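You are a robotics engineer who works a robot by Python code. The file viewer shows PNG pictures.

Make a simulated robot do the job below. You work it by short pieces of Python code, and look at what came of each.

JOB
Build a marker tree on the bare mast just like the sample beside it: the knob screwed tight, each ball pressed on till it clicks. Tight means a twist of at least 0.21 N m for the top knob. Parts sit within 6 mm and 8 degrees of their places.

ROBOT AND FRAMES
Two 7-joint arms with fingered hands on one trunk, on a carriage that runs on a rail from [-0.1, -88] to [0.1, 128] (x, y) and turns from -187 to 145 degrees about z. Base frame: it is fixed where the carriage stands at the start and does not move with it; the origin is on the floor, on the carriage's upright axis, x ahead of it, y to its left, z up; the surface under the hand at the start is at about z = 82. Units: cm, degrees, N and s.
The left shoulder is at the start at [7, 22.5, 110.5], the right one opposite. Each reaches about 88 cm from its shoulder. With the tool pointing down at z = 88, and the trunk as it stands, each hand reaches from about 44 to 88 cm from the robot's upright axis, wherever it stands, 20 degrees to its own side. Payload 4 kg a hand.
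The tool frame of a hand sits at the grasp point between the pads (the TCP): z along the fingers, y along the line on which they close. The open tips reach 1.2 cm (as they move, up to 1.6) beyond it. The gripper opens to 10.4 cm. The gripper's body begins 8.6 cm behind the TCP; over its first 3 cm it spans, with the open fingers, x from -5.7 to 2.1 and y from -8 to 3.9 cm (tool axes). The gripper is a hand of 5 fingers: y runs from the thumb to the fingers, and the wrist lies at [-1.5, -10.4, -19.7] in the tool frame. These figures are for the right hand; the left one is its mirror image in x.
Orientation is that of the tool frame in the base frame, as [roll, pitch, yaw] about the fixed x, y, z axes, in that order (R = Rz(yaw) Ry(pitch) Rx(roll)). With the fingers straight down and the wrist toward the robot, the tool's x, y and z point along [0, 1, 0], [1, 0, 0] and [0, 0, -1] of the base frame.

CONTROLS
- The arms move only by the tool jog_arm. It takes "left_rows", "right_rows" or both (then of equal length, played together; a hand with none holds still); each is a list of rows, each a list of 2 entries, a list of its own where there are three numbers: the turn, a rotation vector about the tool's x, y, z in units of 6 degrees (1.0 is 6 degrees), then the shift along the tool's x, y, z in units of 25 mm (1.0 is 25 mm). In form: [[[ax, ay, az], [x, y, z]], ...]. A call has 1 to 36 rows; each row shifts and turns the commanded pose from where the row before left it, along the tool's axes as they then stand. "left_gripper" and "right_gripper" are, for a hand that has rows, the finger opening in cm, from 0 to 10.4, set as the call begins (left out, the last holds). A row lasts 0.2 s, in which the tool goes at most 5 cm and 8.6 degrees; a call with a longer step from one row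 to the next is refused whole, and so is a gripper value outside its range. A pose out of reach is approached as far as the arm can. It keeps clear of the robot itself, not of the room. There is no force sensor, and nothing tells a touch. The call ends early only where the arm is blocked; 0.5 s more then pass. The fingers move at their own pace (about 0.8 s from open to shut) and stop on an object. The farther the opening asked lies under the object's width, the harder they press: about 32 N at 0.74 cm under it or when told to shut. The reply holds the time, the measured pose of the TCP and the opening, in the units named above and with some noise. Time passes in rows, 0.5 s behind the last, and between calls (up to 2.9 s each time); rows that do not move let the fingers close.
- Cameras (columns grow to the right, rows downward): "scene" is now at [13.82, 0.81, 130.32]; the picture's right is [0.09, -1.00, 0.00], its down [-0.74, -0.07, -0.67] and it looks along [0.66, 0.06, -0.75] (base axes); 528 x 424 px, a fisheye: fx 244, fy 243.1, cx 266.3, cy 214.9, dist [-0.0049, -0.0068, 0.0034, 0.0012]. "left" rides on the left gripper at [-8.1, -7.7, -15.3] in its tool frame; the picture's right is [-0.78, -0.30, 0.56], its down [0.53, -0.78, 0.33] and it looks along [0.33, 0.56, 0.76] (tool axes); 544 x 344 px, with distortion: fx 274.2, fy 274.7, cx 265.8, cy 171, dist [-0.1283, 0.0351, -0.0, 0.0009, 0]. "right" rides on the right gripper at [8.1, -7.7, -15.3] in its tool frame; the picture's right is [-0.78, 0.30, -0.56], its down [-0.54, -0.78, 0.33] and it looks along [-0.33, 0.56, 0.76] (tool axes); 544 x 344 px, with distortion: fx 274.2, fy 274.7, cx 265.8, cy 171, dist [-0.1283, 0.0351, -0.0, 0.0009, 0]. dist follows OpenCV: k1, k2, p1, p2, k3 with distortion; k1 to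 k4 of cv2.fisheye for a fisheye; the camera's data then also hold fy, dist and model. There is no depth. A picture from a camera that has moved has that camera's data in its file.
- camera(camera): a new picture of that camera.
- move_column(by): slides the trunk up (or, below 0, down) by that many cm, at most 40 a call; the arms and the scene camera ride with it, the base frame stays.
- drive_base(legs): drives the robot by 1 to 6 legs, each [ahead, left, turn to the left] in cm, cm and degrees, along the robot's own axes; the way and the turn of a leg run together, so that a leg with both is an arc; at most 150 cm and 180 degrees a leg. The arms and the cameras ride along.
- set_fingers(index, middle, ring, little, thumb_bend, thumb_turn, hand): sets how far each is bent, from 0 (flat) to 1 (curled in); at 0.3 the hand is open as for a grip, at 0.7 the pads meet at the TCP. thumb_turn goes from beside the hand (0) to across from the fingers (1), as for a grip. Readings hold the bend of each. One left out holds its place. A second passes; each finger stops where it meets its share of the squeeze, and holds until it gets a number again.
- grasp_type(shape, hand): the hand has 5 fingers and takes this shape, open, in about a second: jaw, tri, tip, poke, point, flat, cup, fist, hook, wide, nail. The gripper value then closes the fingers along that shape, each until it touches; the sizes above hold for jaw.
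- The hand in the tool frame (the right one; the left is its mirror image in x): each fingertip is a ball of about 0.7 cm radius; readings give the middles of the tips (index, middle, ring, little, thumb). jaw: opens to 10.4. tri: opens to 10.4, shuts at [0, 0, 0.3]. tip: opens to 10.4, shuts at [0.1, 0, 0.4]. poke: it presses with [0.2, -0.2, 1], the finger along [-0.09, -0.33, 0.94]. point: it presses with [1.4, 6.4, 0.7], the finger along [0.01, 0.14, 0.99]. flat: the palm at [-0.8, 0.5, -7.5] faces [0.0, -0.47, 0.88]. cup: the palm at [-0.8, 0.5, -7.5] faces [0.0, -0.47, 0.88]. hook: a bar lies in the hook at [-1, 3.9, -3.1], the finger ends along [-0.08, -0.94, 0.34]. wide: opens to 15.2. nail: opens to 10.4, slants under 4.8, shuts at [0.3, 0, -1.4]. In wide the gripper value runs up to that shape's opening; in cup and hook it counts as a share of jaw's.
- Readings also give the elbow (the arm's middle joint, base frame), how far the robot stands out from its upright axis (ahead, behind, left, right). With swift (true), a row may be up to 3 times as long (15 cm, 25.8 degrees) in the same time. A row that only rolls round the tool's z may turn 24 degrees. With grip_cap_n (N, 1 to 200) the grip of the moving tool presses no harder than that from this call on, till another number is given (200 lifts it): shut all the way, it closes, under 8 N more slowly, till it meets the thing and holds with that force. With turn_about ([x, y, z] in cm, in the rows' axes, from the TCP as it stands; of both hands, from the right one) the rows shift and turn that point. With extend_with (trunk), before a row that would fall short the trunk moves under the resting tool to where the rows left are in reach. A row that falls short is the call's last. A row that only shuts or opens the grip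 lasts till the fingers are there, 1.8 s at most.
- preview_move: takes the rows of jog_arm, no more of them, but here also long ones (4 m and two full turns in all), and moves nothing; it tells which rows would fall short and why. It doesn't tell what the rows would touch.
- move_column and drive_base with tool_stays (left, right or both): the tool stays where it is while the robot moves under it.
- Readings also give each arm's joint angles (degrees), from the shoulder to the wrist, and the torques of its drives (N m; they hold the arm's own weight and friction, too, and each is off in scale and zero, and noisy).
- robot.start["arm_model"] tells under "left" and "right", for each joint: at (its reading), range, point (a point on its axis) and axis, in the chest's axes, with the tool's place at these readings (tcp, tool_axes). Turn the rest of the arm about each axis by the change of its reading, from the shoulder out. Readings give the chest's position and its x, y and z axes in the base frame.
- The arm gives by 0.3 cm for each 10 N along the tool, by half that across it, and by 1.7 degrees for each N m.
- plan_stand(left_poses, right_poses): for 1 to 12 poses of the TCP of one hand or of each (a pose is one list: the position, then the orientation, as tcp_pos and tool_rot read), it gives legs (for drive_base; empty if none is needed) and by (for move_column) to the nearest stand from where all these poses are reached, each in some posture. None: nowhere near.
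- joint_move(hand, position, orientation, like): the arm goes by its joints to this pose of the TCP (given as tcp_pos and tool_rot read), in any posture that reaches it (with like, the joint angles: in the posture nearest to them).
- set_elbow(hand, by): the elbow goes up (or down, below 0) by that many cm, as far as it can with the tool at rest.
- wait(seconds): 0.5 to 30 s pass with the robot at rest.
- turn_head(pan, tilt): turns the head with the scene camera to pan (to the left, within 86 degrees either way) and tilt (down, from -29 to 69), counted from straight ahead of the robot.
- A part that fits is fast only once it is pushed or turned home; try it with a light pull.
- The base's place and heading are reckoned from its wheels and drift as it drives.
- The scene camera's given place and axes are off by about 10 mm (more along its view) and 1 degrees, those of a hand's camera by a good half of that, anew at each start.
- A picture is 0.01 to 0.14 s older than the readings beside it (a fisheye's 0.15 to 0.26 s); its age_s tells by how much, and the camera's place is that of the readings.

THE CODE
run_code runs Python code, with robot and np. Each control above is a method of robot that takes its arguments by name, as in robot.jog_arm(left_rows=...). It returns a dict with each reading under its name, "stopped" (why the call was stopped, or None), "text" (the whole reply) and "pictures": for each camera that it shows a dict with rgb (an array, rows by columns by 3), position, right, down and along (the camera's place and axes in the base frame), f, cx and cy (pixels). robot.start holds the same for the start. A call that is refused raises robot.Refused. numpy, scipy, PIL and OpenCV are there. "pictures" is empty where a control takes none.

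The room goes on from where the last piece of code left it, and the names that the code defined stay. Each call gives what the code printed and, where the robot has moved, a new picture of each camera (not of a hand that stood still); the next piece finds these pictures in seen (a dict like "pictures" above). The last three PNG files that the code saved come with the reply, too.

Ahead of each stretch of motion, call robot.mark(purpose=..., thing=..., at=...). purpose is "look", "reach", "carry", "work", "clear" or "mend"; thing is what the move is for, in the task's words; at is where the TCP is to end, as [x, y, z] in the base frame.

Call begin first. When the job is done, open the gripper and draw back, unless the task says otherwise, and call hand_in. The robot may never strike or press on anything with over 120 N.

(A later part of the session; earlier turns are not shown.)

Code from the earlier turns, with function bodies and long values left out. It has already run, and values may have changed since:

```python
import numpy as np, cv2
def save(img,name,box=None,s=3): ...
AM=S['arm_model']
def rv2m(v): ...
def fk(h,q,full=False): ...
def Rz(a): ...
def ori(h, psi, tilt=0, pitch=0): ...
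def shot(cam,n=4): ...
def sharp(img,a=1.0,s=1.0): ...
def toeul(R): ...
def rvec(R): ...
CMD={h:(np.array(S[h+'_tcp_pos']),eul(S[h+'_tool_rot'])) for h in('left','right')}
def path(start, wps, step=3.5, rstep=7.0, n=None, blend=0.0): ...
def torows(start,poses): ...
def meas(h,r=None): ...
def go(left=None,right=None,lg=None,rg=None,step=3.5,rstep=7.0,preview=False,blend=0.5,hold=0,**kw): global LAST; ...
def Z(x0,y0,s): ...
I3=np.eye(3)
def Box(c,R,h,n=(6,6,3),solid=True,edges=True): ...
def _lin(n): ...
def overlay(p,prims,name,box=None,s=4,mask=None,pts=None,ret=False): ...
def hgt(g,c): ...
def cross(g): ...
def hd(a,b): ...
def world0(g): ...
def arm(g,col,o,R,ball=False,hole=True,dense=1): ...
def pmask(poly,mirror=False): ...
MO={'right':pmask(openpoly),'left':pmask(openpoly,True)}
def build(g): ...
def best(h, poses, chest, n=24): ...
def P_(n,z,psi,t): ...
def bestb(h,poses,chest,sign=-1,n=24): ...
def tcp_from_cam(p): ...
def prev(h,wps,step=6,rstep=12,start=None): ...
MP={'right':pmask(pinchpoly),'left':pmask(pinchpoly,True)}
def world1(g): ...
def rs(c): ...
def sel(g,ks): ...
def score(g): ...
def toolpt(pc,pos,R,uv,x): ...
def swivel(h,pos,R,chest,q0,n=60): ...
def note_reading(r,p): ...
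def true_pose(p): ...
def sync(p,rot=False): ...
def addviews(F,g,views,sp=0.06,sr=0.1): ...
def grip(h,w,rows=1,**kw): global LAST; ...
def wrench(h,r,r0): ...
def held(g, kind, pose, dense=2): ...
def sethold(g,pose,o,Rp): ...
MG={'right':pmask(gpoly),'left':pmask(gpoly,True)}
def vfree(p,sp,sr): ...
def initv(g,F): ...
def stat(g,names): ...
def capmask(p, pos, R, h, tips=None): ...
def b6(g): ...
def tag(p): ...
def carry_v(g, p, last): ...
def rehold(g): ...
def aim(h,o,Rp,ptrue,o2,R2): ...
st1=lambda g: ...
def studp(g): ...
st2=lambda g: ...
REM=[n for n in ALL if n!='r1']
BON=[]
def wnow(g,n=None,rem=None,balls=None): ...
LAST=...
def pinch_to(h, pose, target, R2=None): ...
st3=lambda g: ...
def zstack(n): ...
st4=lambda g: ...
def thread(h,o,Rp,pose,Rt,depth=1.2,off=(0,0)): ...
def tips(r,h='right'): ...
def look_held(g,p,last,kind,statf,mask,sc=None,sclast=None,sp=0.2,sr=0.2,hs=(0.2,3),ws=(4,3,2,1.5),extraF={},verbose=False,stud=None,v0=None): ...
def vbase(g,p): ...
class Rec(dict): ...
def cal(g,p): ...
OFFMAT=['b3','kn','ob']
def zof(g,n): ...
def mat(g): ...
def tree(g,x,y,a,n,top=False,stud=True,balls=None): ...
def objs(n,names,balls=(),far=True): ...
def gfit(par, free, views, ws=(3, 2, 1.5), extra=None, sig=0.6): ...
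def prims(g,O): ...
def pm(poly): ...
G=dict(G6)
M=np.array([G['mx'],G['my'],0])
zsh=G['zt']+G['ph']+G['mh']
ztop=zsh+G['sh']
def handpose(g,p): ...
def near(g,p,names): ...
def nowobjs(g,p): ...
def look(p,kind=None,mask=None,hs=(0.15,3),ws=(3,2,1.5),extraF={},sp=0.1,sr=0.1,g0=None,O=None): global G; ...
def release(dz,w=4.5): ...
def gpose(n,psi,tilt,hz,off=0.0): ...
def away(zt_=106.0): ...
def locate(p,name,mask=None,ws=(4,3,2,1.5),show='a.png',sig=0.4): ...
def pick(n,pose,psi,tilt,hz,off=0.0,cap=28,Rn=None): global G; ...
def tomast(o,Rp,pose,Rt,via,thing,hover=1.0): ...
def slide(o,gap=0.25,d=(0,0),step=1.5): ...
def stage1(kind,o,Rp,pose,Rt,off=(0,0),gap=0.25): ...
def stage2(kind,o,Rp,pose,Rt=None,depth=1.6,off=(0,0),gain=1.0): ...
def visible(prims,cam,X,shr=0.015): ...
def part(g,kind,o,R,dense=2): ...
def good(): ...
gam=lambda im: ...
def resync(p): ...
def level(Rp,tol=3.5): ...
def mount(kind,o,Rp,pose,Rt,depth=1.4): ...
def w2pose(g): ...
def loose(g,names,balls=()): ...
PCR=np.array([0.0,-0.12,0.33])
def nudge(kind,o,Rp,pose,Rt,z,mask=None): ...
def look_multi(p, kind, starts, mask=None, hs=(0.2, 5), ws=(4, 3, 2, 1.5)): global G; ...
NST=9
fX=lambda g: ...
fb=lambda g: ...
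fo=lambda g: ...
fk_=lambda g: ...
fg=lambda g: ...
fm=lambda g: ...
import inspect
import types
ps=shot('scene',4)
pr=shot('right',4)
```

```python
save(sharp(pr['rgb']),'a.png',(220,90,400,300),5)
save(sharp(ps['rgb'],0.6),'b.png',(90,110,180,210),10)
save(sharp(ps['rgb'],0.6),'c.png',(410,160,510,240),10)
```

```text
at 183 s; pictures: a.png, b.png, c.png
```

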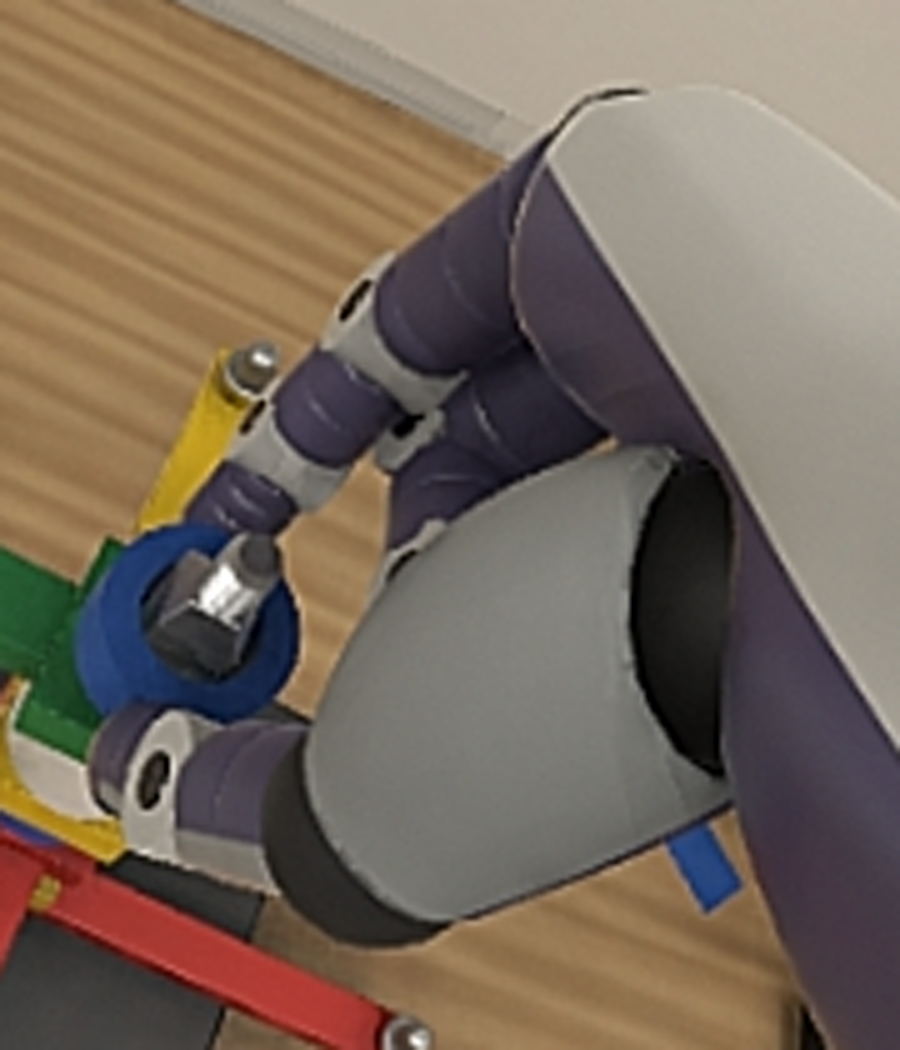

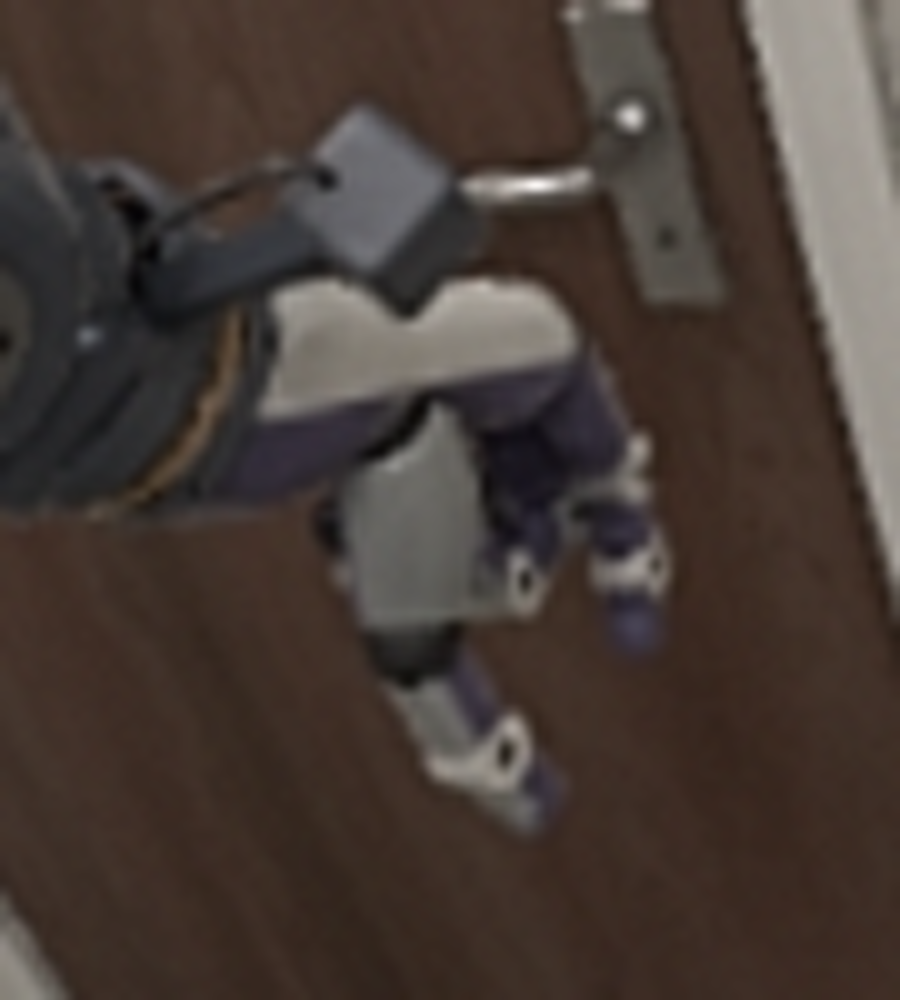

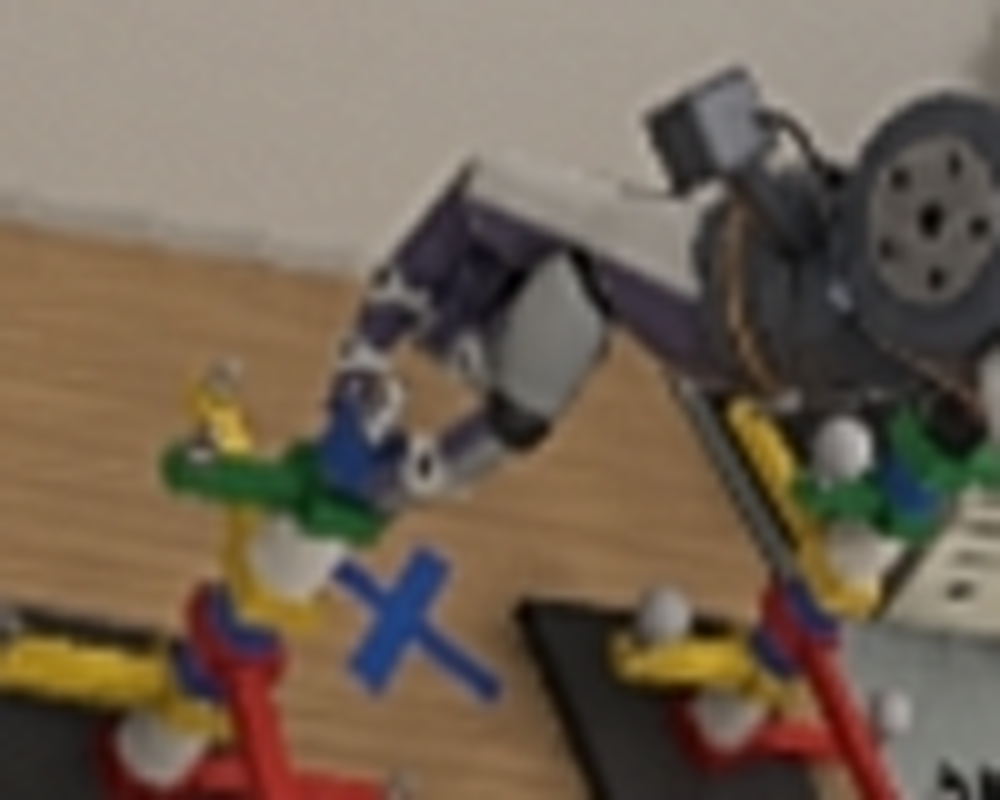

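```python
pcr=cal(G,pr); hp=handpose(G,tag(pr)); z_=Z(220,90,5)
for nm,uv,xs in [('iPIP',(355,298),(1.0,1.3,1.6)),('iDIP',(255,415),(0.8,1.0,1.3)),('tIP',(153,778),(0.7,0.9,1.1)),('mPIP',(403,425),(-0.4,-0.1,0.2)),('mDIP',(405,562),(-0.4,-0.1)),('MCPback',(640,90),(1.0,2.0)),('thumbMP',(290,850),(0.5,1.0))]:
    print(nm,[toolpt(pcr,hp[0],hp[1],z_(*uv),x).round(2).tolist() for x in xs])
pcs=cal(G,ps); zc=Z(410,160,10); zb=Z(90,110,10)
for nm,uv,xs in [('iPIP',(380,275),(1.0,1.3)),('iDIP',(352,345),(0.8,1.0)),('tIP',(422,467),(0.7,0.9)),('MCPback',(470,165),(1.0,2.0)),('thumbMP',(520,425),(0.5,1.0))]:
    print('scene',nm,[toolpt(pcs,hp[0],hp[1],zc(*uv),x).round(2).tolist() for x in xs])
pl,Rl=meas('left'); pl=pl+[.12,.18,0]
for nm,uv,xs in [('iPIP',(640,455),(-1.0,-1.3)),('iDIP',(655,568),(-0.8,-1.0)),('itip',(635,625),(0,-0.1)),('tIP',(505,752),(-0.7,-0.9)),('ttip',(535,800),(0,-.1)),('mDIP',(525,578),(0.1,0.4)),('MCPback',(555,300),(-1.0,-2.0)),('thumbMP',(415,650),(-0.5,-1.0))]:
    print('left',nm,[toolpt(pcs,pl,Rl,zb(*uv),x).round(2).tolist() for x in xs])
```

```text
iPIP [[1.0, 3.8, -3.2], [1.3, 3.28, -3.75], [1.6, 2.76, -4.29]]
iDIP [[0.8, 2.85, -1.04], [1.0, 2.54, -1.46], [1.3, 2.08, -2.08]]
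tIP [[0.7, -2.75, -1.44], [0.9, -2.9, -1.84], [1.1, -3.05, -2.24]]
mPIP [[-0.4, 2.66, -2.98], [-0.1, 2.27, -3.44], [0.2, 1.88, -3.9]]
mDIP [[-0.4, 0.23, -3.8], [-0.1, -0.07, -4.23]]
MCPback [[1.0, 4.34, -8.07], [2.0, 2.53, -9.18]]
thumbMP [[0.5, -3.86, -4.41], [1.0, -4.14, -5.17]]
scene iPIP [[1.0, 3.7, -3.57], [1.3, 3.42, -3.7]]
scene iDIP [[0.8, 2.72, -1.4], [1.0, 2.53, -1.49]]
scene tIP [[0.7, -2.81, -1.8], [0.9, -2.98, -1.9]]
scene MCPback [[1.0, 3.96, -8.31], [2.0, 3.02, -8.67]]
scene thumbMP [[0.5, -4.2, -5.41], [1.0, -4.59, -5.62]]
left iPIP [[-1.0, 4.59, -3.62], [-1.3, 4.22, -3.86]]
left iDIP [[-0.8, 3.65, -0.97], [-1.0, 3.4, -1.14]]
left itip [[0.0, 3.02, 0.23], [-0.1, 2.9, 0.14]]
left tIP [[-0.7, -3.69, -1.66], [-0.9, -3.89, -1.83]]
left ttip [[0.0, -2.87, 0.52], [-0.1, -2.97, 0.43]]
left mDIP [[0.1, 0.28, -3.41], [0.4, 0.61, -3.18]]
left MCPback [[-1.0, 3.89, -8.47], [-2.0, 2.66, -9.13]]
left thumbMP [[-0.5, -4.48, -5.25], [-1.0, -4.96, -5.62]]
at 183 s; pictures: none, as the robot has not moved
```

```python
def handballs(w):
    t=w/2+0.75; d=t-1.79
    ch={'index':[((.05,t,.42),.7),((.25,2.53+.8*d,-1.4),.8),((.45,3.35+.65*d,-3.7),.92),((.9,2.9,-8),1.2)],
        'thumb':[((0,-t-.15,.3),.72),((0,-2.95-.9*d,-1.85),.9),((0,-4.2-.5*d,-5.3),1.2),((0,-4-.2*d,-7.5),2.0),((0,-3.5,-10.5),2.0)],
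        'middle':[((-.86,-.25,-5.7),.7),((-.95,0,-4.0),.8),((-1,2.3,-3.45),.92),((-1,3,-8),1.15)],
        'ring':[((-2.5,-.5,-6.4),.7),((-2.6,-.1,-4.6),.8),((-2.8,2.2,-3.9),.9),((-2.9,2.8,-8.2),1.15)],
        'little':[((-3.7,-.6,-7),.7),((-4,-.3,-5.6),.75),((-4.4,1.7,-5),.85),((-4.7,2.2,-8.6),1.15)]}
    for x in(0.7,-1.7,-4.2): ch['palm%.0f'%x]=[((x,2.4,-8.6),1.55),((x*.6-.6,-5.5,-13.5),2.4)]
    ch['wrist']=[((-1.5,-6.5,-14.5),4.2),((-1.5,-10.4,-19.7),5.5)]; ch['camera']=[((8.1,-7.7,-16),2.8),((3,-8,-16),1.5)]
    C=[];Rr=[];N=[]
    for k,c in ch.items():
        for (a,ra),(b,rb) in zip(c[:-1],c[1:]):
            for s in np.linspace(0,1,7): C.append(np.array(a)*(1-s)+np.array(b)*s); Rr.append(ra*(1-s)+rb*s); N.append(k)
    return np.array(C),np.array(Rr),N
def sdf(P,X):
    D=np.full(len(X),99.)
    for q in P:
        if q['t']=='box':
            a=np.abs((X-q['c'])@q['R'])-q['h']; d=np.linalg.norm(np.maximum(a,0),axis=1)+np.minimum(a.max(1),0)
        elif q['t']=='cyl':
            L=(X-q['c'])@q['R']; a=np.stack([np.hypot(L[:,0],L[:,1])-q['r'],np.abs(L[:,2])-q['h']],1); d=np.linalg.norm(np.maximum(a,0),axis=1)+np.minimum(a.max(1),0)
        elif q['t']=='sph': d=np.linalg.norm(X-q['c'],axis=1)-q['r']
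        else: continue
        D=np.minimum(D,d)
    return D
def clear(pos,R,w,P,skip=0,h='right'):
    C,Rr,N=handballs(w)
    if h=='left': C=C*[-1,1,1]
    d=sdf(P,pos+C@R.T)-Rr; out={}
    for k,v,c in zip(N,d,C):
        if skip and c[2]>-skip: continue
        out[k]=min(out.get(k,99),v)
    return {k:round(float(v),2) for k,v in sorted(out.items(),key=lambda kv:kv[1])[:3]}
def mytree(g,n=None,balls=None): return tree(g,g['mx'],g['my'],g['ma'],NST if n is None else n,balls=tuple(BON) if balls is None else balls)
Rg2=Rz(G['g2a'])@rv2m(np.radians([G['g2r'],G['g2p'],0])); og2=np.array([G['g2x'],G['g2y'],G['zm']+G['g2z']]); dRg=Rg2@Rz(G['g2a']).T
T_=mytree(G,10); table=[Box([55,-20,81.25],I3,[25,80,1])]+mat(G); own=arm(G,'g',og2,Rg2)
for tilt in(0,10,15,20,25,30):
  for pit in (0,5,-5):
    R=dRg@ori('right',G['g2a']+90,tilt,pit); c=og2+Rg2@[0,0,0.72]; pos=c-R@PCR
    print(tilt,pit,toeul(R),'tree',clear(pos,R,3.9,T_),'floor',clear(pos,R,3.9,table),'own',clear(pos,R,3.9,own,skip=2))
print(mat(G))
```

```text
0 0 [-166.47   -6.81   25.95] tree {'index': -0.39, 'middle': 0.28, 'palm1': 0.33} floor {'index': 0.1, 'thumb': 0.8, 'middle': 3.59} own {'index': 1.95, 'thumb': 2.16, 'middle': 2.31}
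0 5 [-161.47   -6.81   25.95] tree {'index': -0.73, 'palm1': -0.31, 'middle': -0.2} floor {'index': -0.13, 'thumb': 1.03, 'middle': 3.3} own {'index': 1.92, 'thumb': 2.21, 'middle': 2.21}
0 -5 [-171.47   -6.81   25.95] tree {'index': -0.02, 'middle': 0.75, 'palm1': 1.04} floor {'index': 0.34, 'thumb': 0.57, 'middle': 3.86} own {'index': 2.0, 'thumb': 2.12, 'middle': 2.43}
10 0 [-165.98  -16.52   23.52] tree {'index': -0.59, 'palm1': 0.49, 'middle': 1.27} floor {'index': 0.12, 'thumb': 0.8, 'ring': 3.24} own {'index': 1.96, 'ring': 2.09, 'middle': 2.1}
10 5 [-160.98  -16.52   23.52] tree {'index': -0.87, 'palm1': -0.13, 'middle': 0.91} floor {'index': -0.11, 'thumb': 1.02, 'ring': 2.95} own {'index': 1.93, 'middle': 2.01, 'ring': 2.13}
10 -5 [-170.98  -16.52   23.52] tree {'index': -0.21, 'palm1': 1.16, 'middle': 1.61} floor {'index': 0.35, 'thumb': 0.58, 'ring': 3.5} own {'index': 2.01, 'ring': 2.07, 'thumb': 2.1}
15 0 [-165.55  -21.37   22.22] tree {'index': -0.22, 'palm1': 0.9, 'middle': 1.69} floor {'index': 0.12, 'thumb': 0.8, 'ring': 2.9} own {'ring': 1.67, 'little': 1.88, 'index': 1.95}
15 5 [-160.55  -21.37   22.22] tree {'index': -0.44, 'palm1': 0.31, 'middle': 1.37} floor {'index': -0.09, 'thumb': 1.01, 'ring': 2.62} own {'ring': 1.72, 'middle': 1.89, 'index': 1.93}
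15 -5 [-170.55  -21.37   22.22] tree {'index': 0.04, 'palm1': 1.5, 'middle': 1.98} floor {'index': 0.35, 'thumb': 0.58, 'ring': 3.15} own {'ring': 1.63, 'little': 1.83, 'index': 1.99}
20 0 [-164.99  -26.2    20.83] tree {'index': 0.19, 'palm1': 1.4, 'little': 1.68} floor {'index': 0.13, 'thumb': 0.8, 'ring': 2.53} own {'ring': 1.24, 'little': 1.41, 'middle': 1.88}
20 5 [-159.99  -26.2    20.83] tree {'index': -0.01, 'palm1': 0.83, 'little': 1.32} floor {'index': -0.08, 'thumb': 1.0, 'ring': 2.26} own {'ring': 1.31, 'little': 1.49, 'middle': 1.78}
20 -5 [-169.99  -26.2    20.83] tree {'index': 0.41, 'palm1': 1.96, 'little': 2.04} floor {'index': 0.34, 'thumb': 0.59, 'ring': 2.78} own {'ring': 1.2, 'little': 1.35, 'index': 1.95}
25 0 [-164.27  -31.03   19.32] tree {'index': 0.61, 'little': 1.2, 'ring': 1.47} floor {'index': 0.14, 'thumb': 0.8, 'ring': 2.15} own {'ring': 0.82, 'little': 0.93, 'middle': 1.78}
25 5 [-159.27  -31.03   19.32] tree {'index': 0.41, 'little': 0.83, 'ring': 1.15} floor {'index': -0.06, 'thumb': 0.99, 'ring': 1.88} own {'ring': 0.88, 'little': 1.03, 'middle': 1.69}
25 -5 [-169.27  -31.03   19.32] tree {'index': 0.8, 'little': 1.57, 'ring': 1.79} floor {'index': 0.34, 'thumb': 0.6, 'ring': 2.39} own {'ring': 0.77, 'little': 0.85, 'middle': 1.87}
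30 0 [-163.35  -35.83   17.65] tree {'little': 0.78, 'index': 1.03, 'ring': 1.19} floor {'index': 0.14, 'thumb': 0.8, 'ring': 1.75} own {'ring': 0.39, 'little': 0.48, 'middle': 1.7}
30 5 [-158.35  -35.83   17.65] tree {'little': 0.41, 'index': 0.83, 'ring': 0.83} floor {'index': -0.04, 'thumb': 0.98, 'ring': 1.5} own {'ring': 0.47, 'little': 0.59, 'middle': 1.61}
30 -5 [-168.35  -35.83   17.65] tree {'little': 1.17, 'index': 1.21, 'ring': 1.53} floor {'index': 0.34, 'thumb': 0.61, 'ring': 1.98} own {'ring': 0.32, 'little': 0.4, 'middle': 1.72}
[{'t': 'box', 'c': array([52.81, 17.91, 82.71]), 'R': array([[ 1.,  0.,  0.],
       [-0.,  1.,  0.],
       [ 0.,  0.,  1.]]), 'h': array([16.41, 22.94,  0.22]), 'n': (24, 30, 0), 'solid': True, 'edges': True}]
at 183 s; pictures: none, as the robot has not moved
```

```python
def world(g,skip=(),n=None):
    return mytree(g,n)+tree(g,g['sx'],g['sy'],g['sa'],11,True)+loose(g,[k for k in REM if k not in skip])+mat(g)+[Box([55,-20,81.25],I3,[25,80,1]),Box([82,0,120],I3,[2,150,60])]
OFFB=np.array([G['dBx'],G['dBy'],0])
def pathclear(wps,w,P,h='right',start=None,extra=None,first=0):
    PP=path(start or CMD[h],wps,3.5,7.0,None,0.5); out=[]
    pp=[start or CMD[h]]+PP
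    for i in range(first,len(PP)):
        best=None
        for a in(0.33,0.67,1):
            p_=pp[i][0]*(1-a)+pp[i+1][0]*a; R_=pp[i][1]@rv2m(a*rvec(pp[i][1].T@pp[i+1][1]))
            k,v=next(iter(clear(p_+OFFB,R_,w,P,h=h).items()))
            if extra is not None:
                v2=float((sdf(P,p_+OFFB+extra[0]@R_.T)-extra[1]).min())
                if v2<v: k,v='held',round(v2,2)
            if best is None or v<best[1]: best=(k,v)
        out.append('%s %.1f'%best)
    print(len(PP),'rows:',', '.join(out))
Rn=dRg@ori('right',G['g2a']+90,22,-4); c=og2+Rg2@[0.5,0,0.72]; pg=c-Rn@PCR-OFFB
print(pg,toeul(Rn),clear(pg+OFFB,Rn,3.9,T_),clear(pg+OFFB,Rn,3.9,table),clear(pg+OFFB,Rn,3.9,own,skip=2))
p0,R0_=CMD['right']
hov=pg+Rg2[:,2]*2.0-Rn[:,2]*0.6
wps=[(p0+[0,-0.2,3.0],R0_,2.2),(np.array([59.3,-14.5,105.0]),ori('right',-15,17),3.8),(np.array([56.2,-5.5,99.5]),ori('right',-45,24,4),4.2),(hov+[-1.6,0.6,4.5],Rn,4.0),(hov,Rn,2.5)]
pathclear(wps,4.0,world(G,n=10)); prev('right',wps+[(pg,Rn)])
pathclear([(pg,Rn)],3.9,world(G,['g2'],n=10),start=(hov,Rn))
```

```text
[58.67 -5.43 84.  ] [-168.72  -28.14   20.24] {'index': 0.94, 'little': 1.6, 'ring': 1.67} {'index': 0.24, 'thumb': 0.57, 'ring': 2.52} {'ring': 0.91, 'little': 1.23, 'index': 1.93}
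14 rows: index 0.6, index 1.2, index 1.7, index 2.6, index 2.2, index 1.8, index 2.2, index 3.2, index 3.3, index 3.1, index 3.2, index 2.1, index 1.2, index 0.7
11 every row is in reach
right fingertips at the last pose, as now bent (base frame): [[59.6, -7.0, 83.4], [55.8, -7.5, 88.7], [54.0, -8.1, 88.5], [52.8, -8.6, 88.5], [57.9, -3.7, 84.2]]
2 rows: index 0.7, index 0.2
at 183 s; pictures: scene
```

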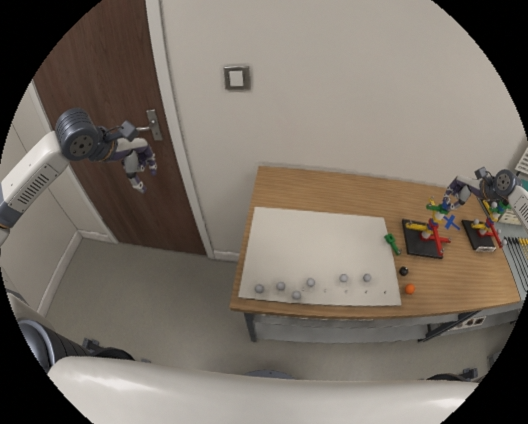

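```python
robot.mark(purpose='clear',thing='blue sleeve',at=(CMD['right'][0]+[0,0,3]).tolist())
r=release(0.12,4.0); NST=10
robot.mark(purpose='reach',thing='green arm',at=pg.tolist())
hov=hov+[-0.25,0,0]
wps[-1]=(hov,Rn,2.5)
r=go(right=wps)
p=shot('right',5); pose=locate(p,'g2')
save(sharp(p['rgb']),'b.png',None,2)
```

```text
right t 184.3 tcp [ 60.69 -19.26 100.72] err [ 0.09 -0.2   0.05] rot err [ 0.14 -0.24 -0.07] open 3.71 q [80.8, 74.3, -83.9, 77.1, 100.2, -48.8, 4.9]
right t 187.7 tcp [58.16 -6.2  86.55] err [-0.03 -0.04  0.1 ] rot err [ 0.11 -0.24  0.07] open 3.85 q [69.2, 65.2, -95.4, 104.0, 34.2, -59.7, 136.8]
corr [0.13 0.12 0.14] [0.29]
g2 moved [-0.04 -0.02 -0.3 ]
at 188 s; pictures: scene, right, a.png, b.png
```

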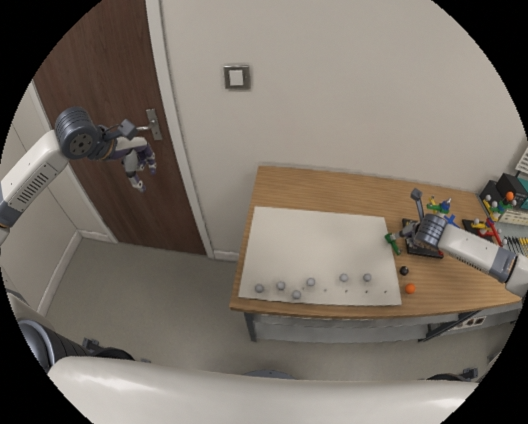

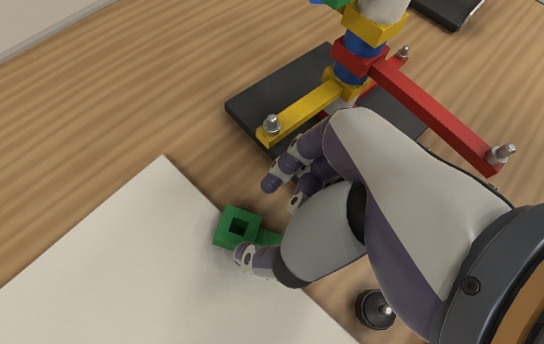

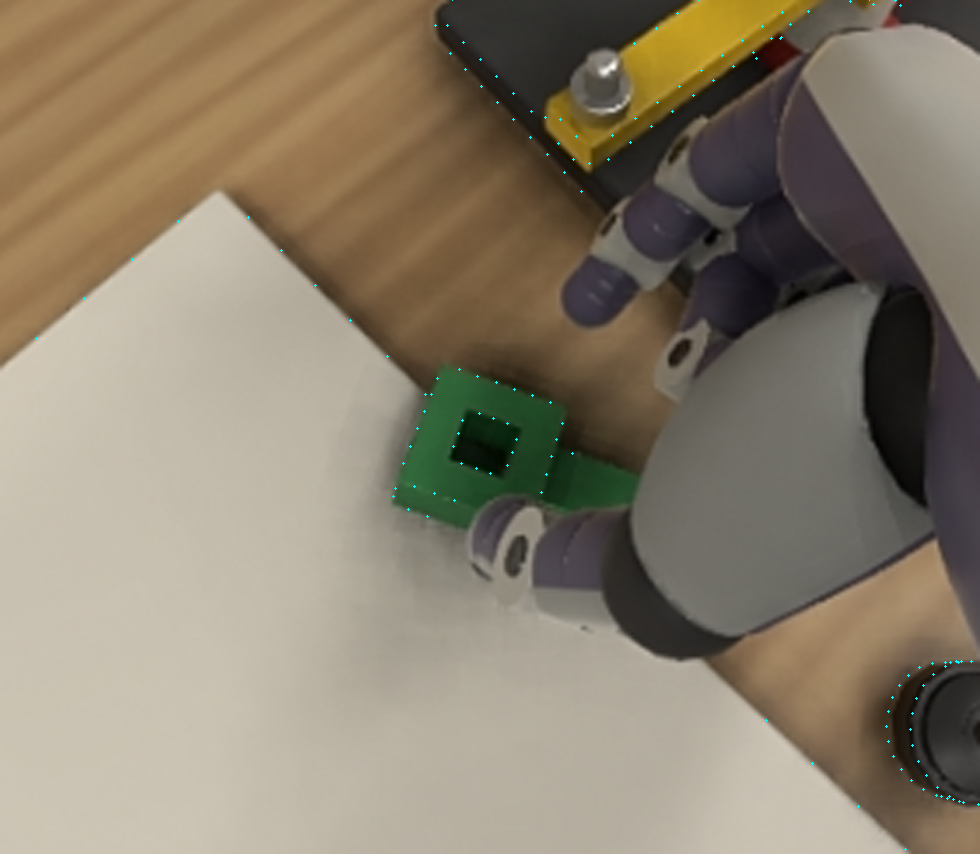

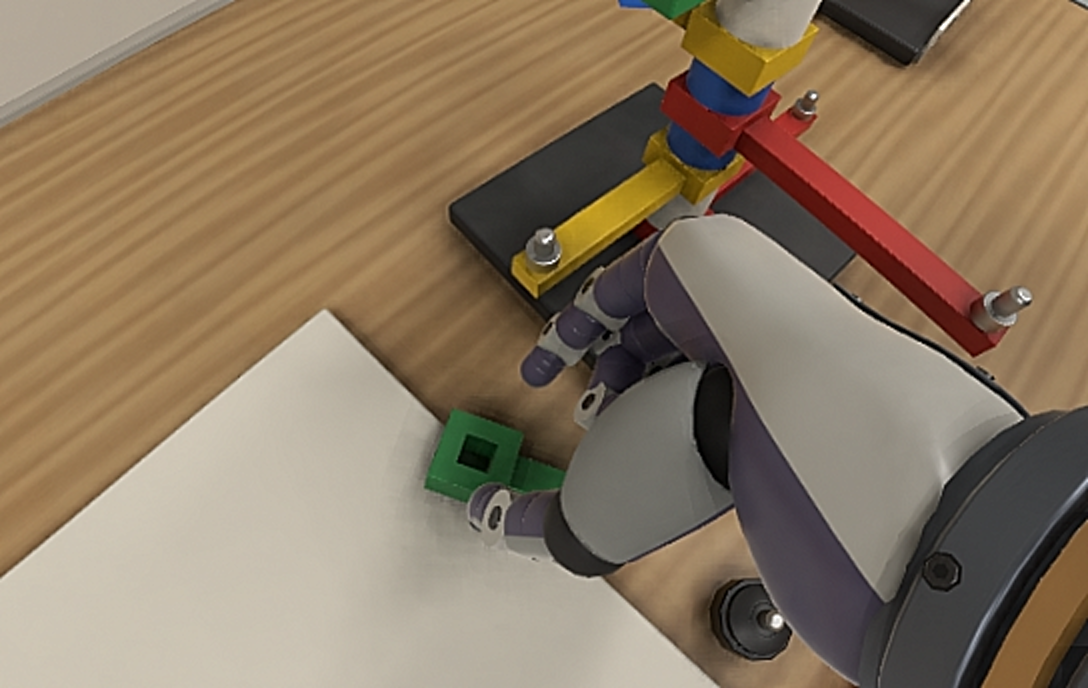

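```python
print(AM['right']['range'])
Rg2=Rz(G['g2a'])@rv2m(np.radians([G['g2r'],G['g2p'],0])); og2=np.array([G['g2x'],G['g2y'],G['zm']+G['g2z']]); dRg=Rg2@Rz(G['g2a']).T
Rn=dRg@ori('right',G['g2a']+90,22,-2.5); c=og2+Rg2@[0.4,0,0.69]
tp,tR=pinch_to('right',pose,c,Rn)
r=go(right=[(tp,tR)],step=1.4); print('tips',tips(r),r['right_joint torques'])
r=grip('right',0,grip_cap_n=12)
p=tag(shot('right',5)); REM.remove('g2')
sethold(G,handpose(G,p),og2,Rg2)
o,Rp,pose,out=look(p,'g',hs=(0.15,4),ws=(4,3,2,1.5))
overlay(out[0],out[1],'a.png',(170,110,340,290),5)
print('pinch in part',Rp.T@(pose[0]+pose[1]@PCR-o),'hand in part',toeul(Rp.T@pose[1]))
```

```text
[[-66.0, 170.0], [-23.0, 147.0], [-147.0, 147.0], [2.0, 144.0], [-164.0, 164.0], [-115.0, 115.0], [-172.0, 172.0]]
right t 188.7 tcp [58.67 -5.31 83.99] err [-0.04 -0.2   0.15] rot err [0.03 0.03 0.07] open 3.85 q [66.6, 62.3, -95.3, 100.6, 33.5, -57.4, 137.7]
tips [[0.0, 2.64, 0.45], [0.04, -2.83, 0.36]] [13.67, 3.59, 6.07, 1.94, -0.71, 0.06, -0.2]
right t 190.1 tcp [58.66 -5.31 84.  ] err [-0.05 -0.2   0.16] rot err [-0.1  -0.12  0.18] open 2.32 q [66.6, 62.3, -95.3, 100.6, 33.5, -57.4, 137.7]
[[0.17, 1.79, 0.37], [-0.02, -2.09, 0.3]]
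part [59.21 -4.59 83.38] [ -11.65    7.54 -153.29] off mast [-1.54 14.53] slip [ 0.04 -0.07  0.18  1.81  0.47  1.11] corr [0.08 0.15 0.1 ] [0.2]
pinch in part [0.47 0.03 0.51] hand in part [179.33 -21.29 178.18]
at 190 s; pictures: scene, right, a.png
```

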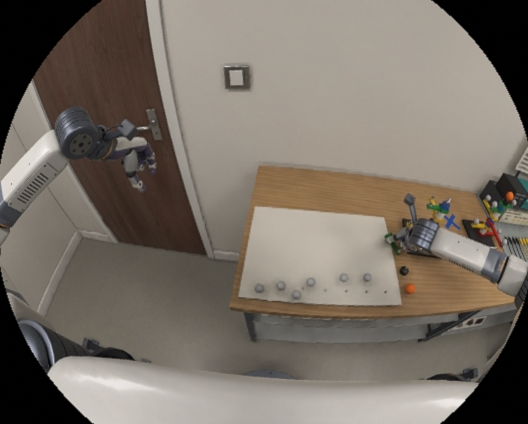

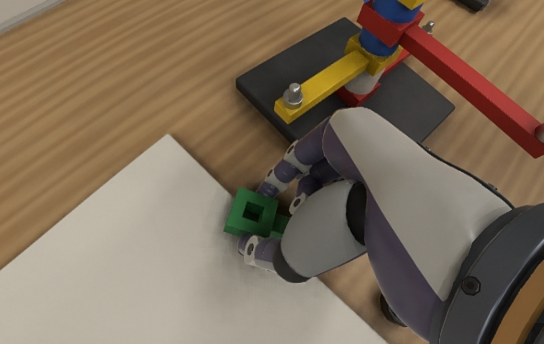

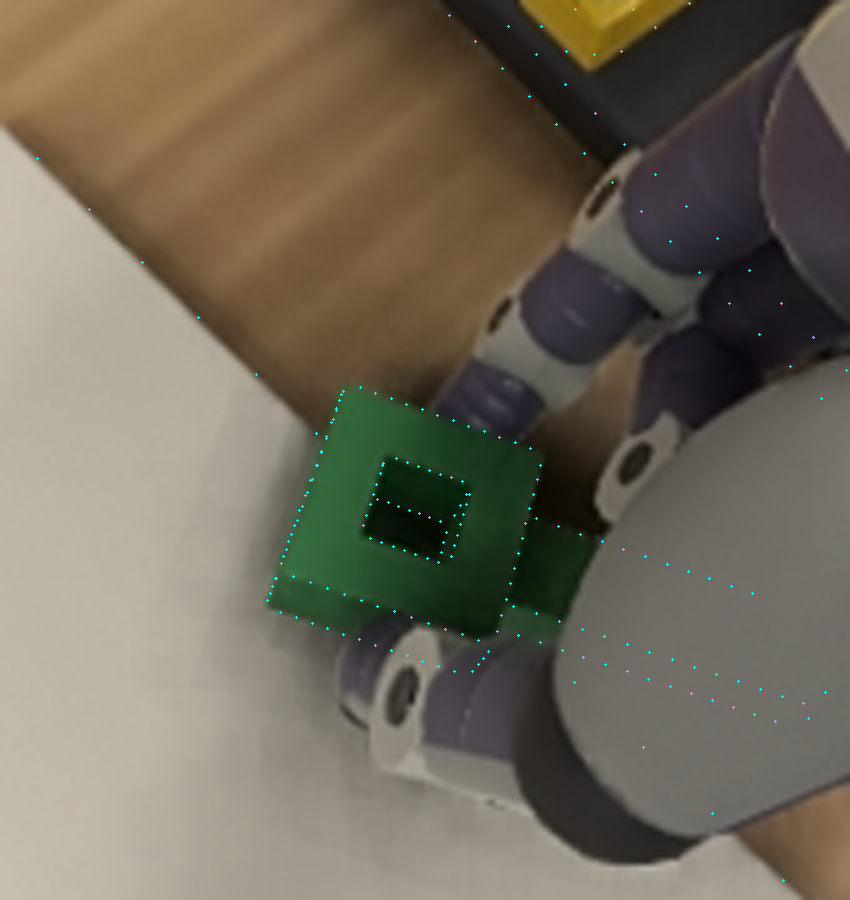

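```python
Rt=Rz(G['ma']-90)
tp,tR=aim('right',o,Rp,pose[0],M+[0,0,ztop+1.0],Rt)
hb=np.array([[x,y,0.7] for x in(-.9,.9) for y in(-.9,.9)]+[[x,0,0.5] for x in(2,3,4,5,5.8)]+[[5.5,0,1.7]]); ex=(G['_ho']+hb@G['_hR'].T,np.full(len(hb),0.75))
p0,R0_=CMD['right']
wps=[(p0+[-0.6,0.2,2.5],R0_,2.0),(np.array([56.0,-5.0,93.0]),R0_,4.0),(np.array([56.3,-7.0,101.5]),ori('right',-40,24,4),4.2),(tp+[-1.8,4.5,1.2],ori('right',-12,22),4.0),(tp+[0,0.3,0.6],tR,3.0),(tp,tR,2.0)]
pathclear(wps,2.3,world(G),extra=ex); prev('right',wps+[(tp-[0,0,3.6],tR)]); print(tp,toeul(tR))
```

```text
14 rows: held 0.2, index 1.4, index 2.4, index 4.0, index 3.8, index 3.6, index 3.6, index 4.0, index 3.3, index 3.0, held 2.7, held 1.8, held 1.2, held 0.9
12 every row is in reach
right fingertips at the last pose, as now bent (base frame): [[62.6, -19.9, 101.1], [60.0, -22.4, 105.9], [59.4, -24.3, 106.2], [59.3, -25.5, 106.3], [58.7, -19.5, 101.1]]
[ 60.81 -19.66 104.93] [179.47 -21.28  82.22]
at 190 s; pictures: scene
```

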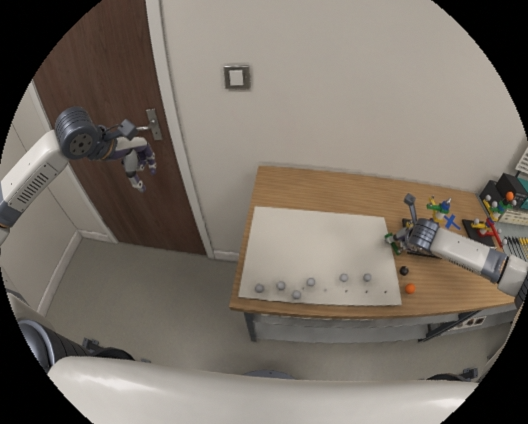

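```python
robot.mark(purpose='carry',thing='green arm',at=(tp-[0,0,ztop+1.0-zstack(NST)]).tolist())
r=go(right=wps)
p=shot('right',5); o,Rp,pose,out=look(p,'g',hs=(0.15,4),ws=(4,3,2,1.5))
overlay(out[0],out[1],'a.png',(150,110,340,300),5)
print('pinch in part',Rp.T@(pose[0]+pose[1]@PCR-o),'hand in part',toeul(Rp.T@pose[1]))
```

```text
right t 193.4 tcp [ 60.82 -19.85 105.06] err [ 0.01 -0.19  0.13] rot err [ 0.44  0.15 -0.03] open 2.31 q [84.6, 76.0, -83.3, 76.6, 103.4, -51.1, 10.5]
part [ 60.79 -19.27 104.02] [  0.26   1.18 -97.51] off mast [ 0.04 -0.16] slip [ 0.03 -0.   -0.01  0.42  0.87 -1.41] corr [ 0.06  0.12 -0.01] [0.18]
pinch in part [0.43 0.05 0.53] hand in part [179.75 -20.41 179.44]
at 193 s; pictures: scene, right, a.png
```

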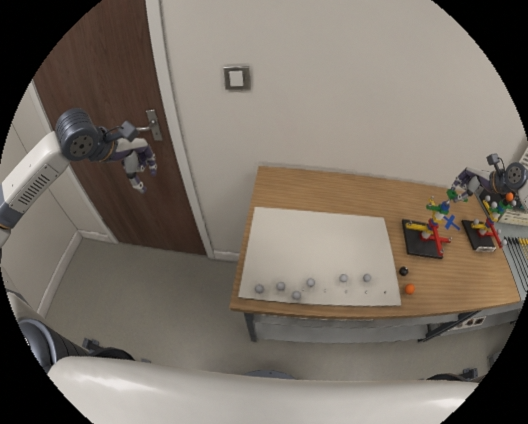

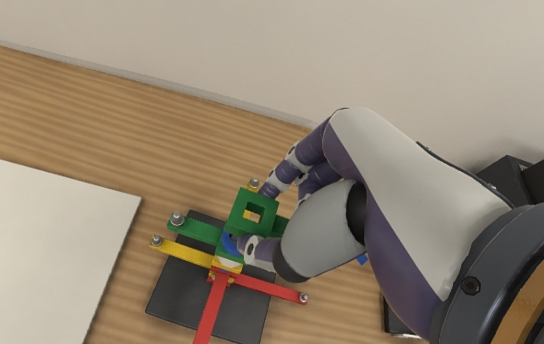

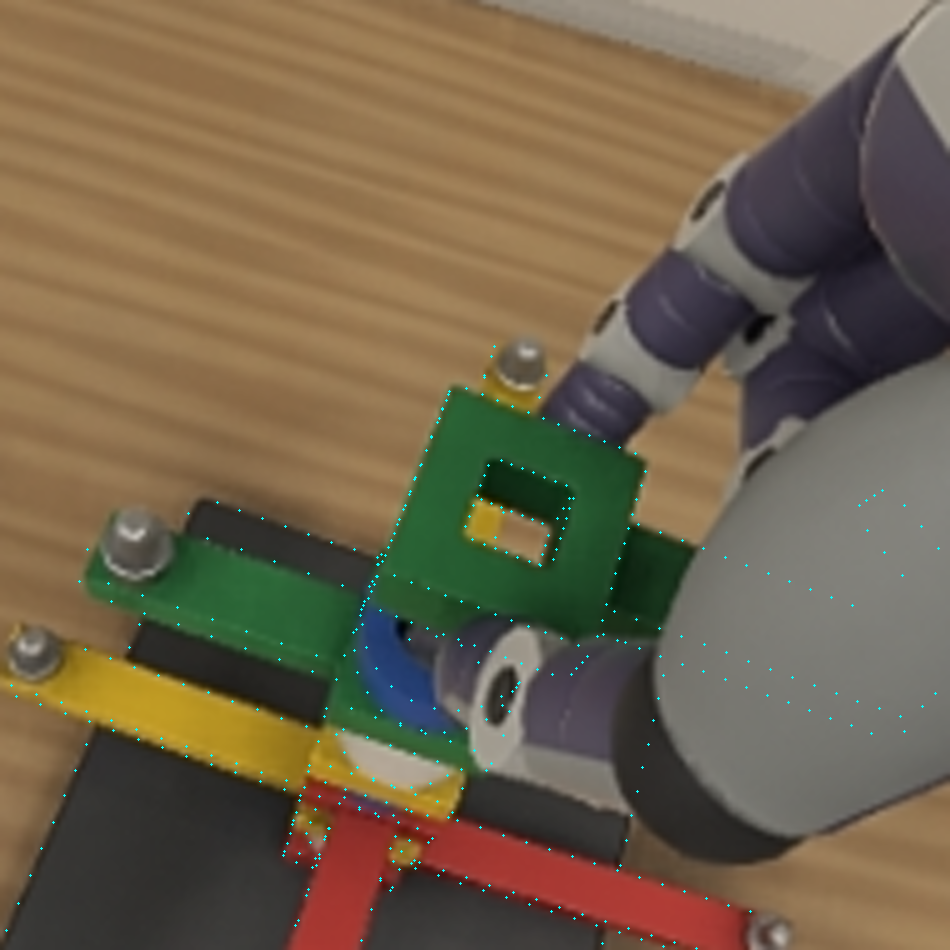

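```python
o,Rp,pose=stage1('g',o,Rp,pose,Rt)
```

```text
right t 194.5 tcp [ 60.8  -19.56 103.12] err [ 0.01 -0.07 -0.01] rot err [ 0.2  -0.07  0.  ] open 2.31 q [82.7, 75.5, -83.6, 76.4, 103.6, -49.6, 8.2]
[13.2, 2.75, 6.48, 0.96, 0.29, 0.87, -0.19] [[-0.11, 1.85, 0.46], [-0.02, -2.09, 0.3]]
part [ 60.74 -19.02 102.16] [ -0.31   0.05 -95.97] off mast [-0.    0.09] slip [-0.01 -0.01 -0.01 -0.36  0.19 -0.13] corr [ 0.07 -0.01 -0.12] [0.23]
at 194 s; pictures: scene, right, c.png
```

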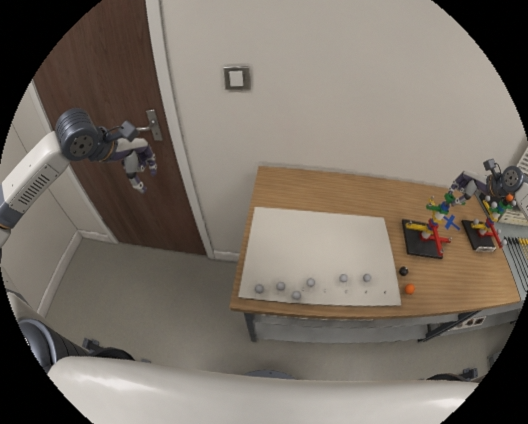

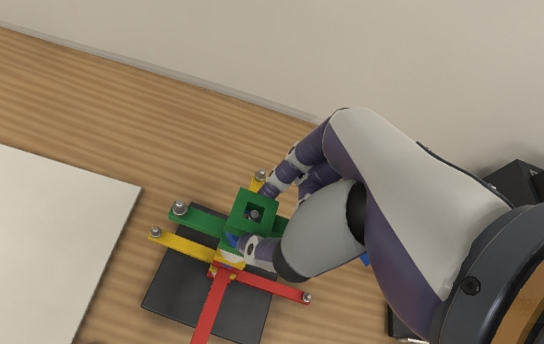

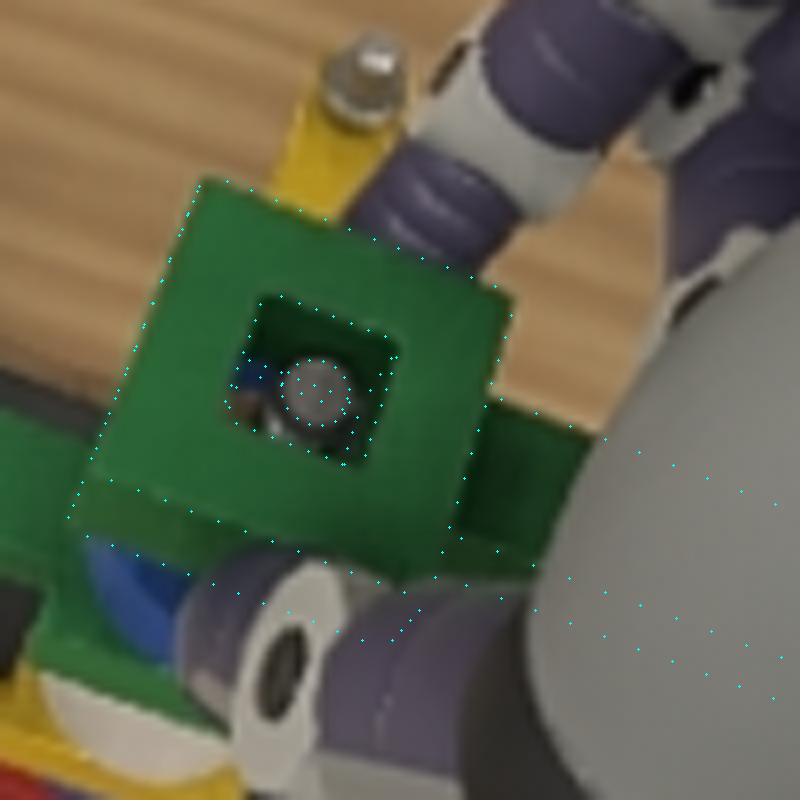

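```python
o,Rp,pose,free=stage2('g',o,Rp,pose,depth=zsh-zstack(NST)-0.03,gain=0.9); print('seat',zstack(NST))
```

```text
right t 195.6 tcp [ 60.74 -19.78 101.68] err [-0.05 -0.21 -0.06] rot err [ 0.2  -0.07  0.  ] open 2.36 q [81.0, 75.3, -83.7, 75.9, 104.3, -47.9, 7.2]
[12.88, 2.45, 6.59, 0.35, 0.32, 0.8, -0.27] [[-0.11, 1.85, 0.46], [-0.02, -2.18, 0.32]]
part [ 60.75 -19.14 100.82] [  0.01   0.42 -96.74] off mast [-0.   -0.03] slip [-0.03 -0.01  0.05  0.32  0.35 -0.74] corr [ 0.01 -0.05 -0.06] [0.25]
free
seat 100.74707398724169
at 196 s; pictures: scene, right, c.png
```

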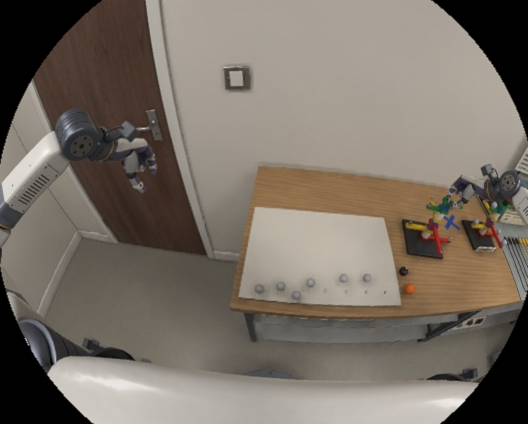

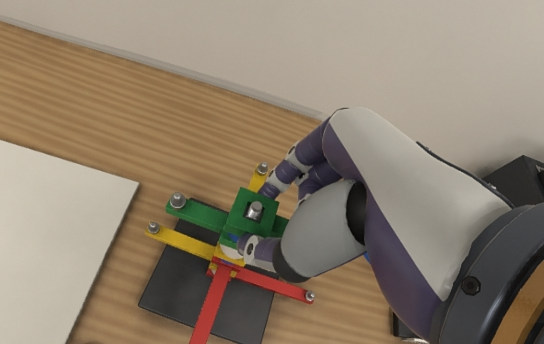

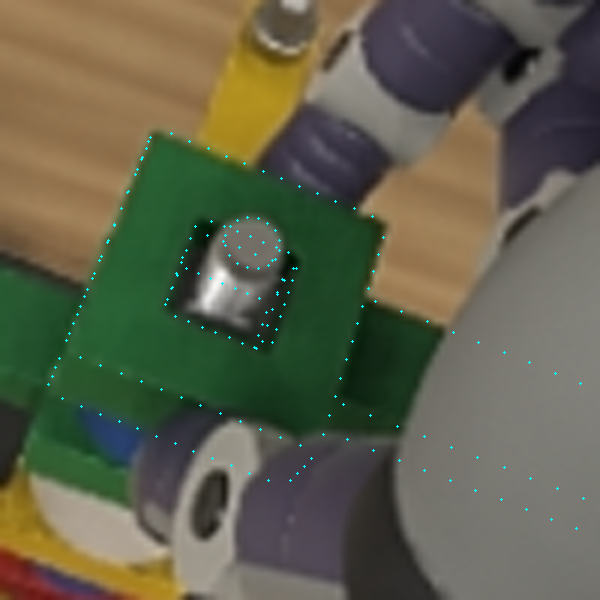

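```python
ZT=82.27
for psi in(-30,-15,0,15,25,35):
    R=ori('right',psi,0); c=np.array([G['knx'],G['kny'],ZT+0.95]); print(psi,clear(c-R@PCR,R,3.9,world(G,['kn'],11)))
pk=np.array([G['knx'],G['kny'],ZT+0.95+0.33])-OFFB
top=np.array([M[0],M[1],104.6])-OFFB
def pv(wps,step=12,rstep=15):
    PP=path(CMD['right'],wps,step,rstep); r=robot.preview_move(right_rows=torows(CMD['right'],PP)); print(len(PP),r['text'][:420].replace('\n',' | ')); return r
for psi in (15,30):
    pv([(np.array([54,-12,105.]),ori('right',psi,0)),(pk,ori('right',psi,0))])
for a in (45,60,75):
    pv([(top,ori('right',0,0)),(top,ori('right',a,0))])
for a in (-120,-140,-160):
    pv([(top,ori('right',0,0)),(top,ori('right',a/2,0)),(top,ori('right',a,0))])
p_,R_,pts,axs=fk('right',LAST['right_joint angles'],True); print('j7 axis in tool',R_.T@axs[6],R_.T@(pts[6]-p_))
```

```text
-30 {'index': 0.18, 'thumb': 0.28, 'palm-4': 3.15}
-15 {'index': 0.18, 'thumb': 0.28, 'little': 3.18}
0 {'index': 0.18, 'thumb': 0.28, 'little': 3.7}
15 {'index': 0.18, 'thumb': 0.28, 'middle': 3.83}
25 {'index': 0.18, 'thumb': 0.28, 'middle': 3.83}
35 {'index': 0.18, 'thumb': 0.28, 'middle': 3.67}
5 every row is in reach | right fingertips at the last pose, as now bent (base frame): [[49.0, -7.6, 83.2], [47.3, -8.9, 89.5], [47.5, -10.6, 90.1], [47.8, -11.8, 90.6], [45.2, -8.6, 83.3]]
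6 every row is in reach | right fingertips at the last pose, as now bent (base frame): [[48.8, -7.2, 83.2], [47.5, -8.9, 89.5], [48.1, -10.5, 90.1], [48.7, -11.5, 90.6], [45.4, -9.2, 83.3]]
6 every row is in reach | right fingertips at the last pose, as now bent (base frame): [[61.9, -18.2, 104.3], [61.1, -20.2, 110.5], [62.1, -21.6, 111.1], [62.9, -22.5, 111.6], [59.1, -21.1, 104.3]]
7 every row is in reach | right fingertips at the last pose, as now bent (base frame): [[61.5, -17.9, 104.2], [61.2, -20.1, 110.5], [62.6, -21.2, 111.1], [63.6, -21.8, 111.6], [59.5, -21.4, 104.3]]
8 every row is in reach | right fingertips at the last pose, as now bent (base frame): [[61.1, -17.8, 104.3], [61.4, -19.9, 110.5], [62.9, -20.6, 111.1], [64.1, -20.9, 111.6], [60.1, -21.6, 104.3]]
11 every row is in reach | right fingertips at the last pose, as now bent (base frame): [[59.7, -21.1, 104.3], [60.0, -18.9, 110.6], [58.7, -17.8, 111.2], [57.7, -17.2, 111.7], [61.7, -17.6, 104.4]]
12 every row is in reach | right fingertips at the last pose, as now bent (base frame): [[59.3, -20.7, 104.3], [60.3, -18.8, 110.6], [59.4, -17.3, 111.2], [58.6, -16.4, 111.7], [62.3, -18.1, 104.4]]
13 every row is in reach | right fingertips at the last pose, as now bent (base frame): [[58.9, -20.1, 104.3], [60.6, -18.7, 110.6], [60.3, -17.0, 111.2], [59.8, -15.9, 111.7], [62.7, -18.7, 104.4]]
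j7 axis in tool [-0.   0.6  0.8] [ -1.5   -7.13 -15.33]
at 196 s; pictures: scene
```

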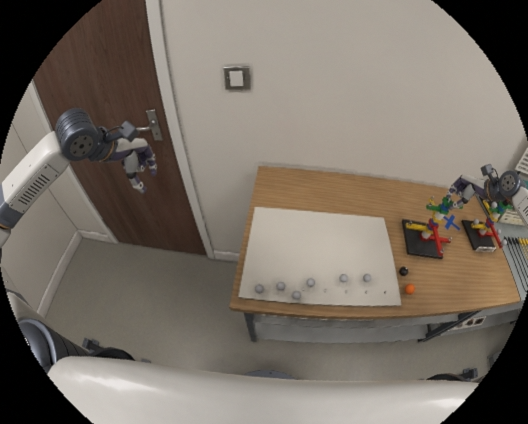

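```python
def zof(g,n): return ZT if n in OFFMAT else g['zm']
Rk=ori('right',25,0); ck=np.array([G['knx'],G['kny'],ZT+0.95]); pg=ck-Rk@PCR-OFFB
p0,R0_=CMD['right']
wps=[(p0+[0,0,3.2],R0_,2.2),(np.array([56,-14.5,105.0]),ori('right',5,14),4.0),(np.array([49.5,-8.5,98]),ori('right',20,4),4.5),(pg+[0,0,7],Rk,4.2),(pg+[0,0,2.6],Rk,2.8)]
pathclear(wps,4.0,world(G,n=11))
robot.mark(purpose='clear',thing='green arm',at=(p0+[0,0,3]).tolist())
r=release(0.03,4.0); NST=11
robot.mark(purpose='reach',thing='knob',at=pg.tolist())
r=go(right=wps)
p=shot('right',6); pose=locate(p,'kn')
save(sharp(p['rgb']),'b.png',(190,180,290,280),9)
```

```text
11 rows: thumb 0.5, index 0.9, index 1.2, index 2.1, index 3.4, little 4.5, little 5.8, palm-4 7.1, thumb 5.2, thumb 3.1, index 1.8
right t 197.2 tcp [ 60.75 -19.78 101.67] err [-0.04 -0.21 -0.04] rot err [ 0.2  -0.07  0.  ] open 3.83 q [81.0, 75.3, -83.7, 75.9, 104.3, -47.9, 7.2]
right t 199.9 tcp [47.52 -7.99 86.17] err [ 0.13 -0.13  0.02] rot err [ 0.18  0.08 -0.  ] open 3.83 q [63.9, 82.7, -92.2, 108.9, 71.7, -28.0, 8.2]
corr [ 0.05 -0.06 -0.01] [0.32]
kn moved [ 0.16 -0.03]
at 200 s; pictures: scene, right, a.png, b.png
```

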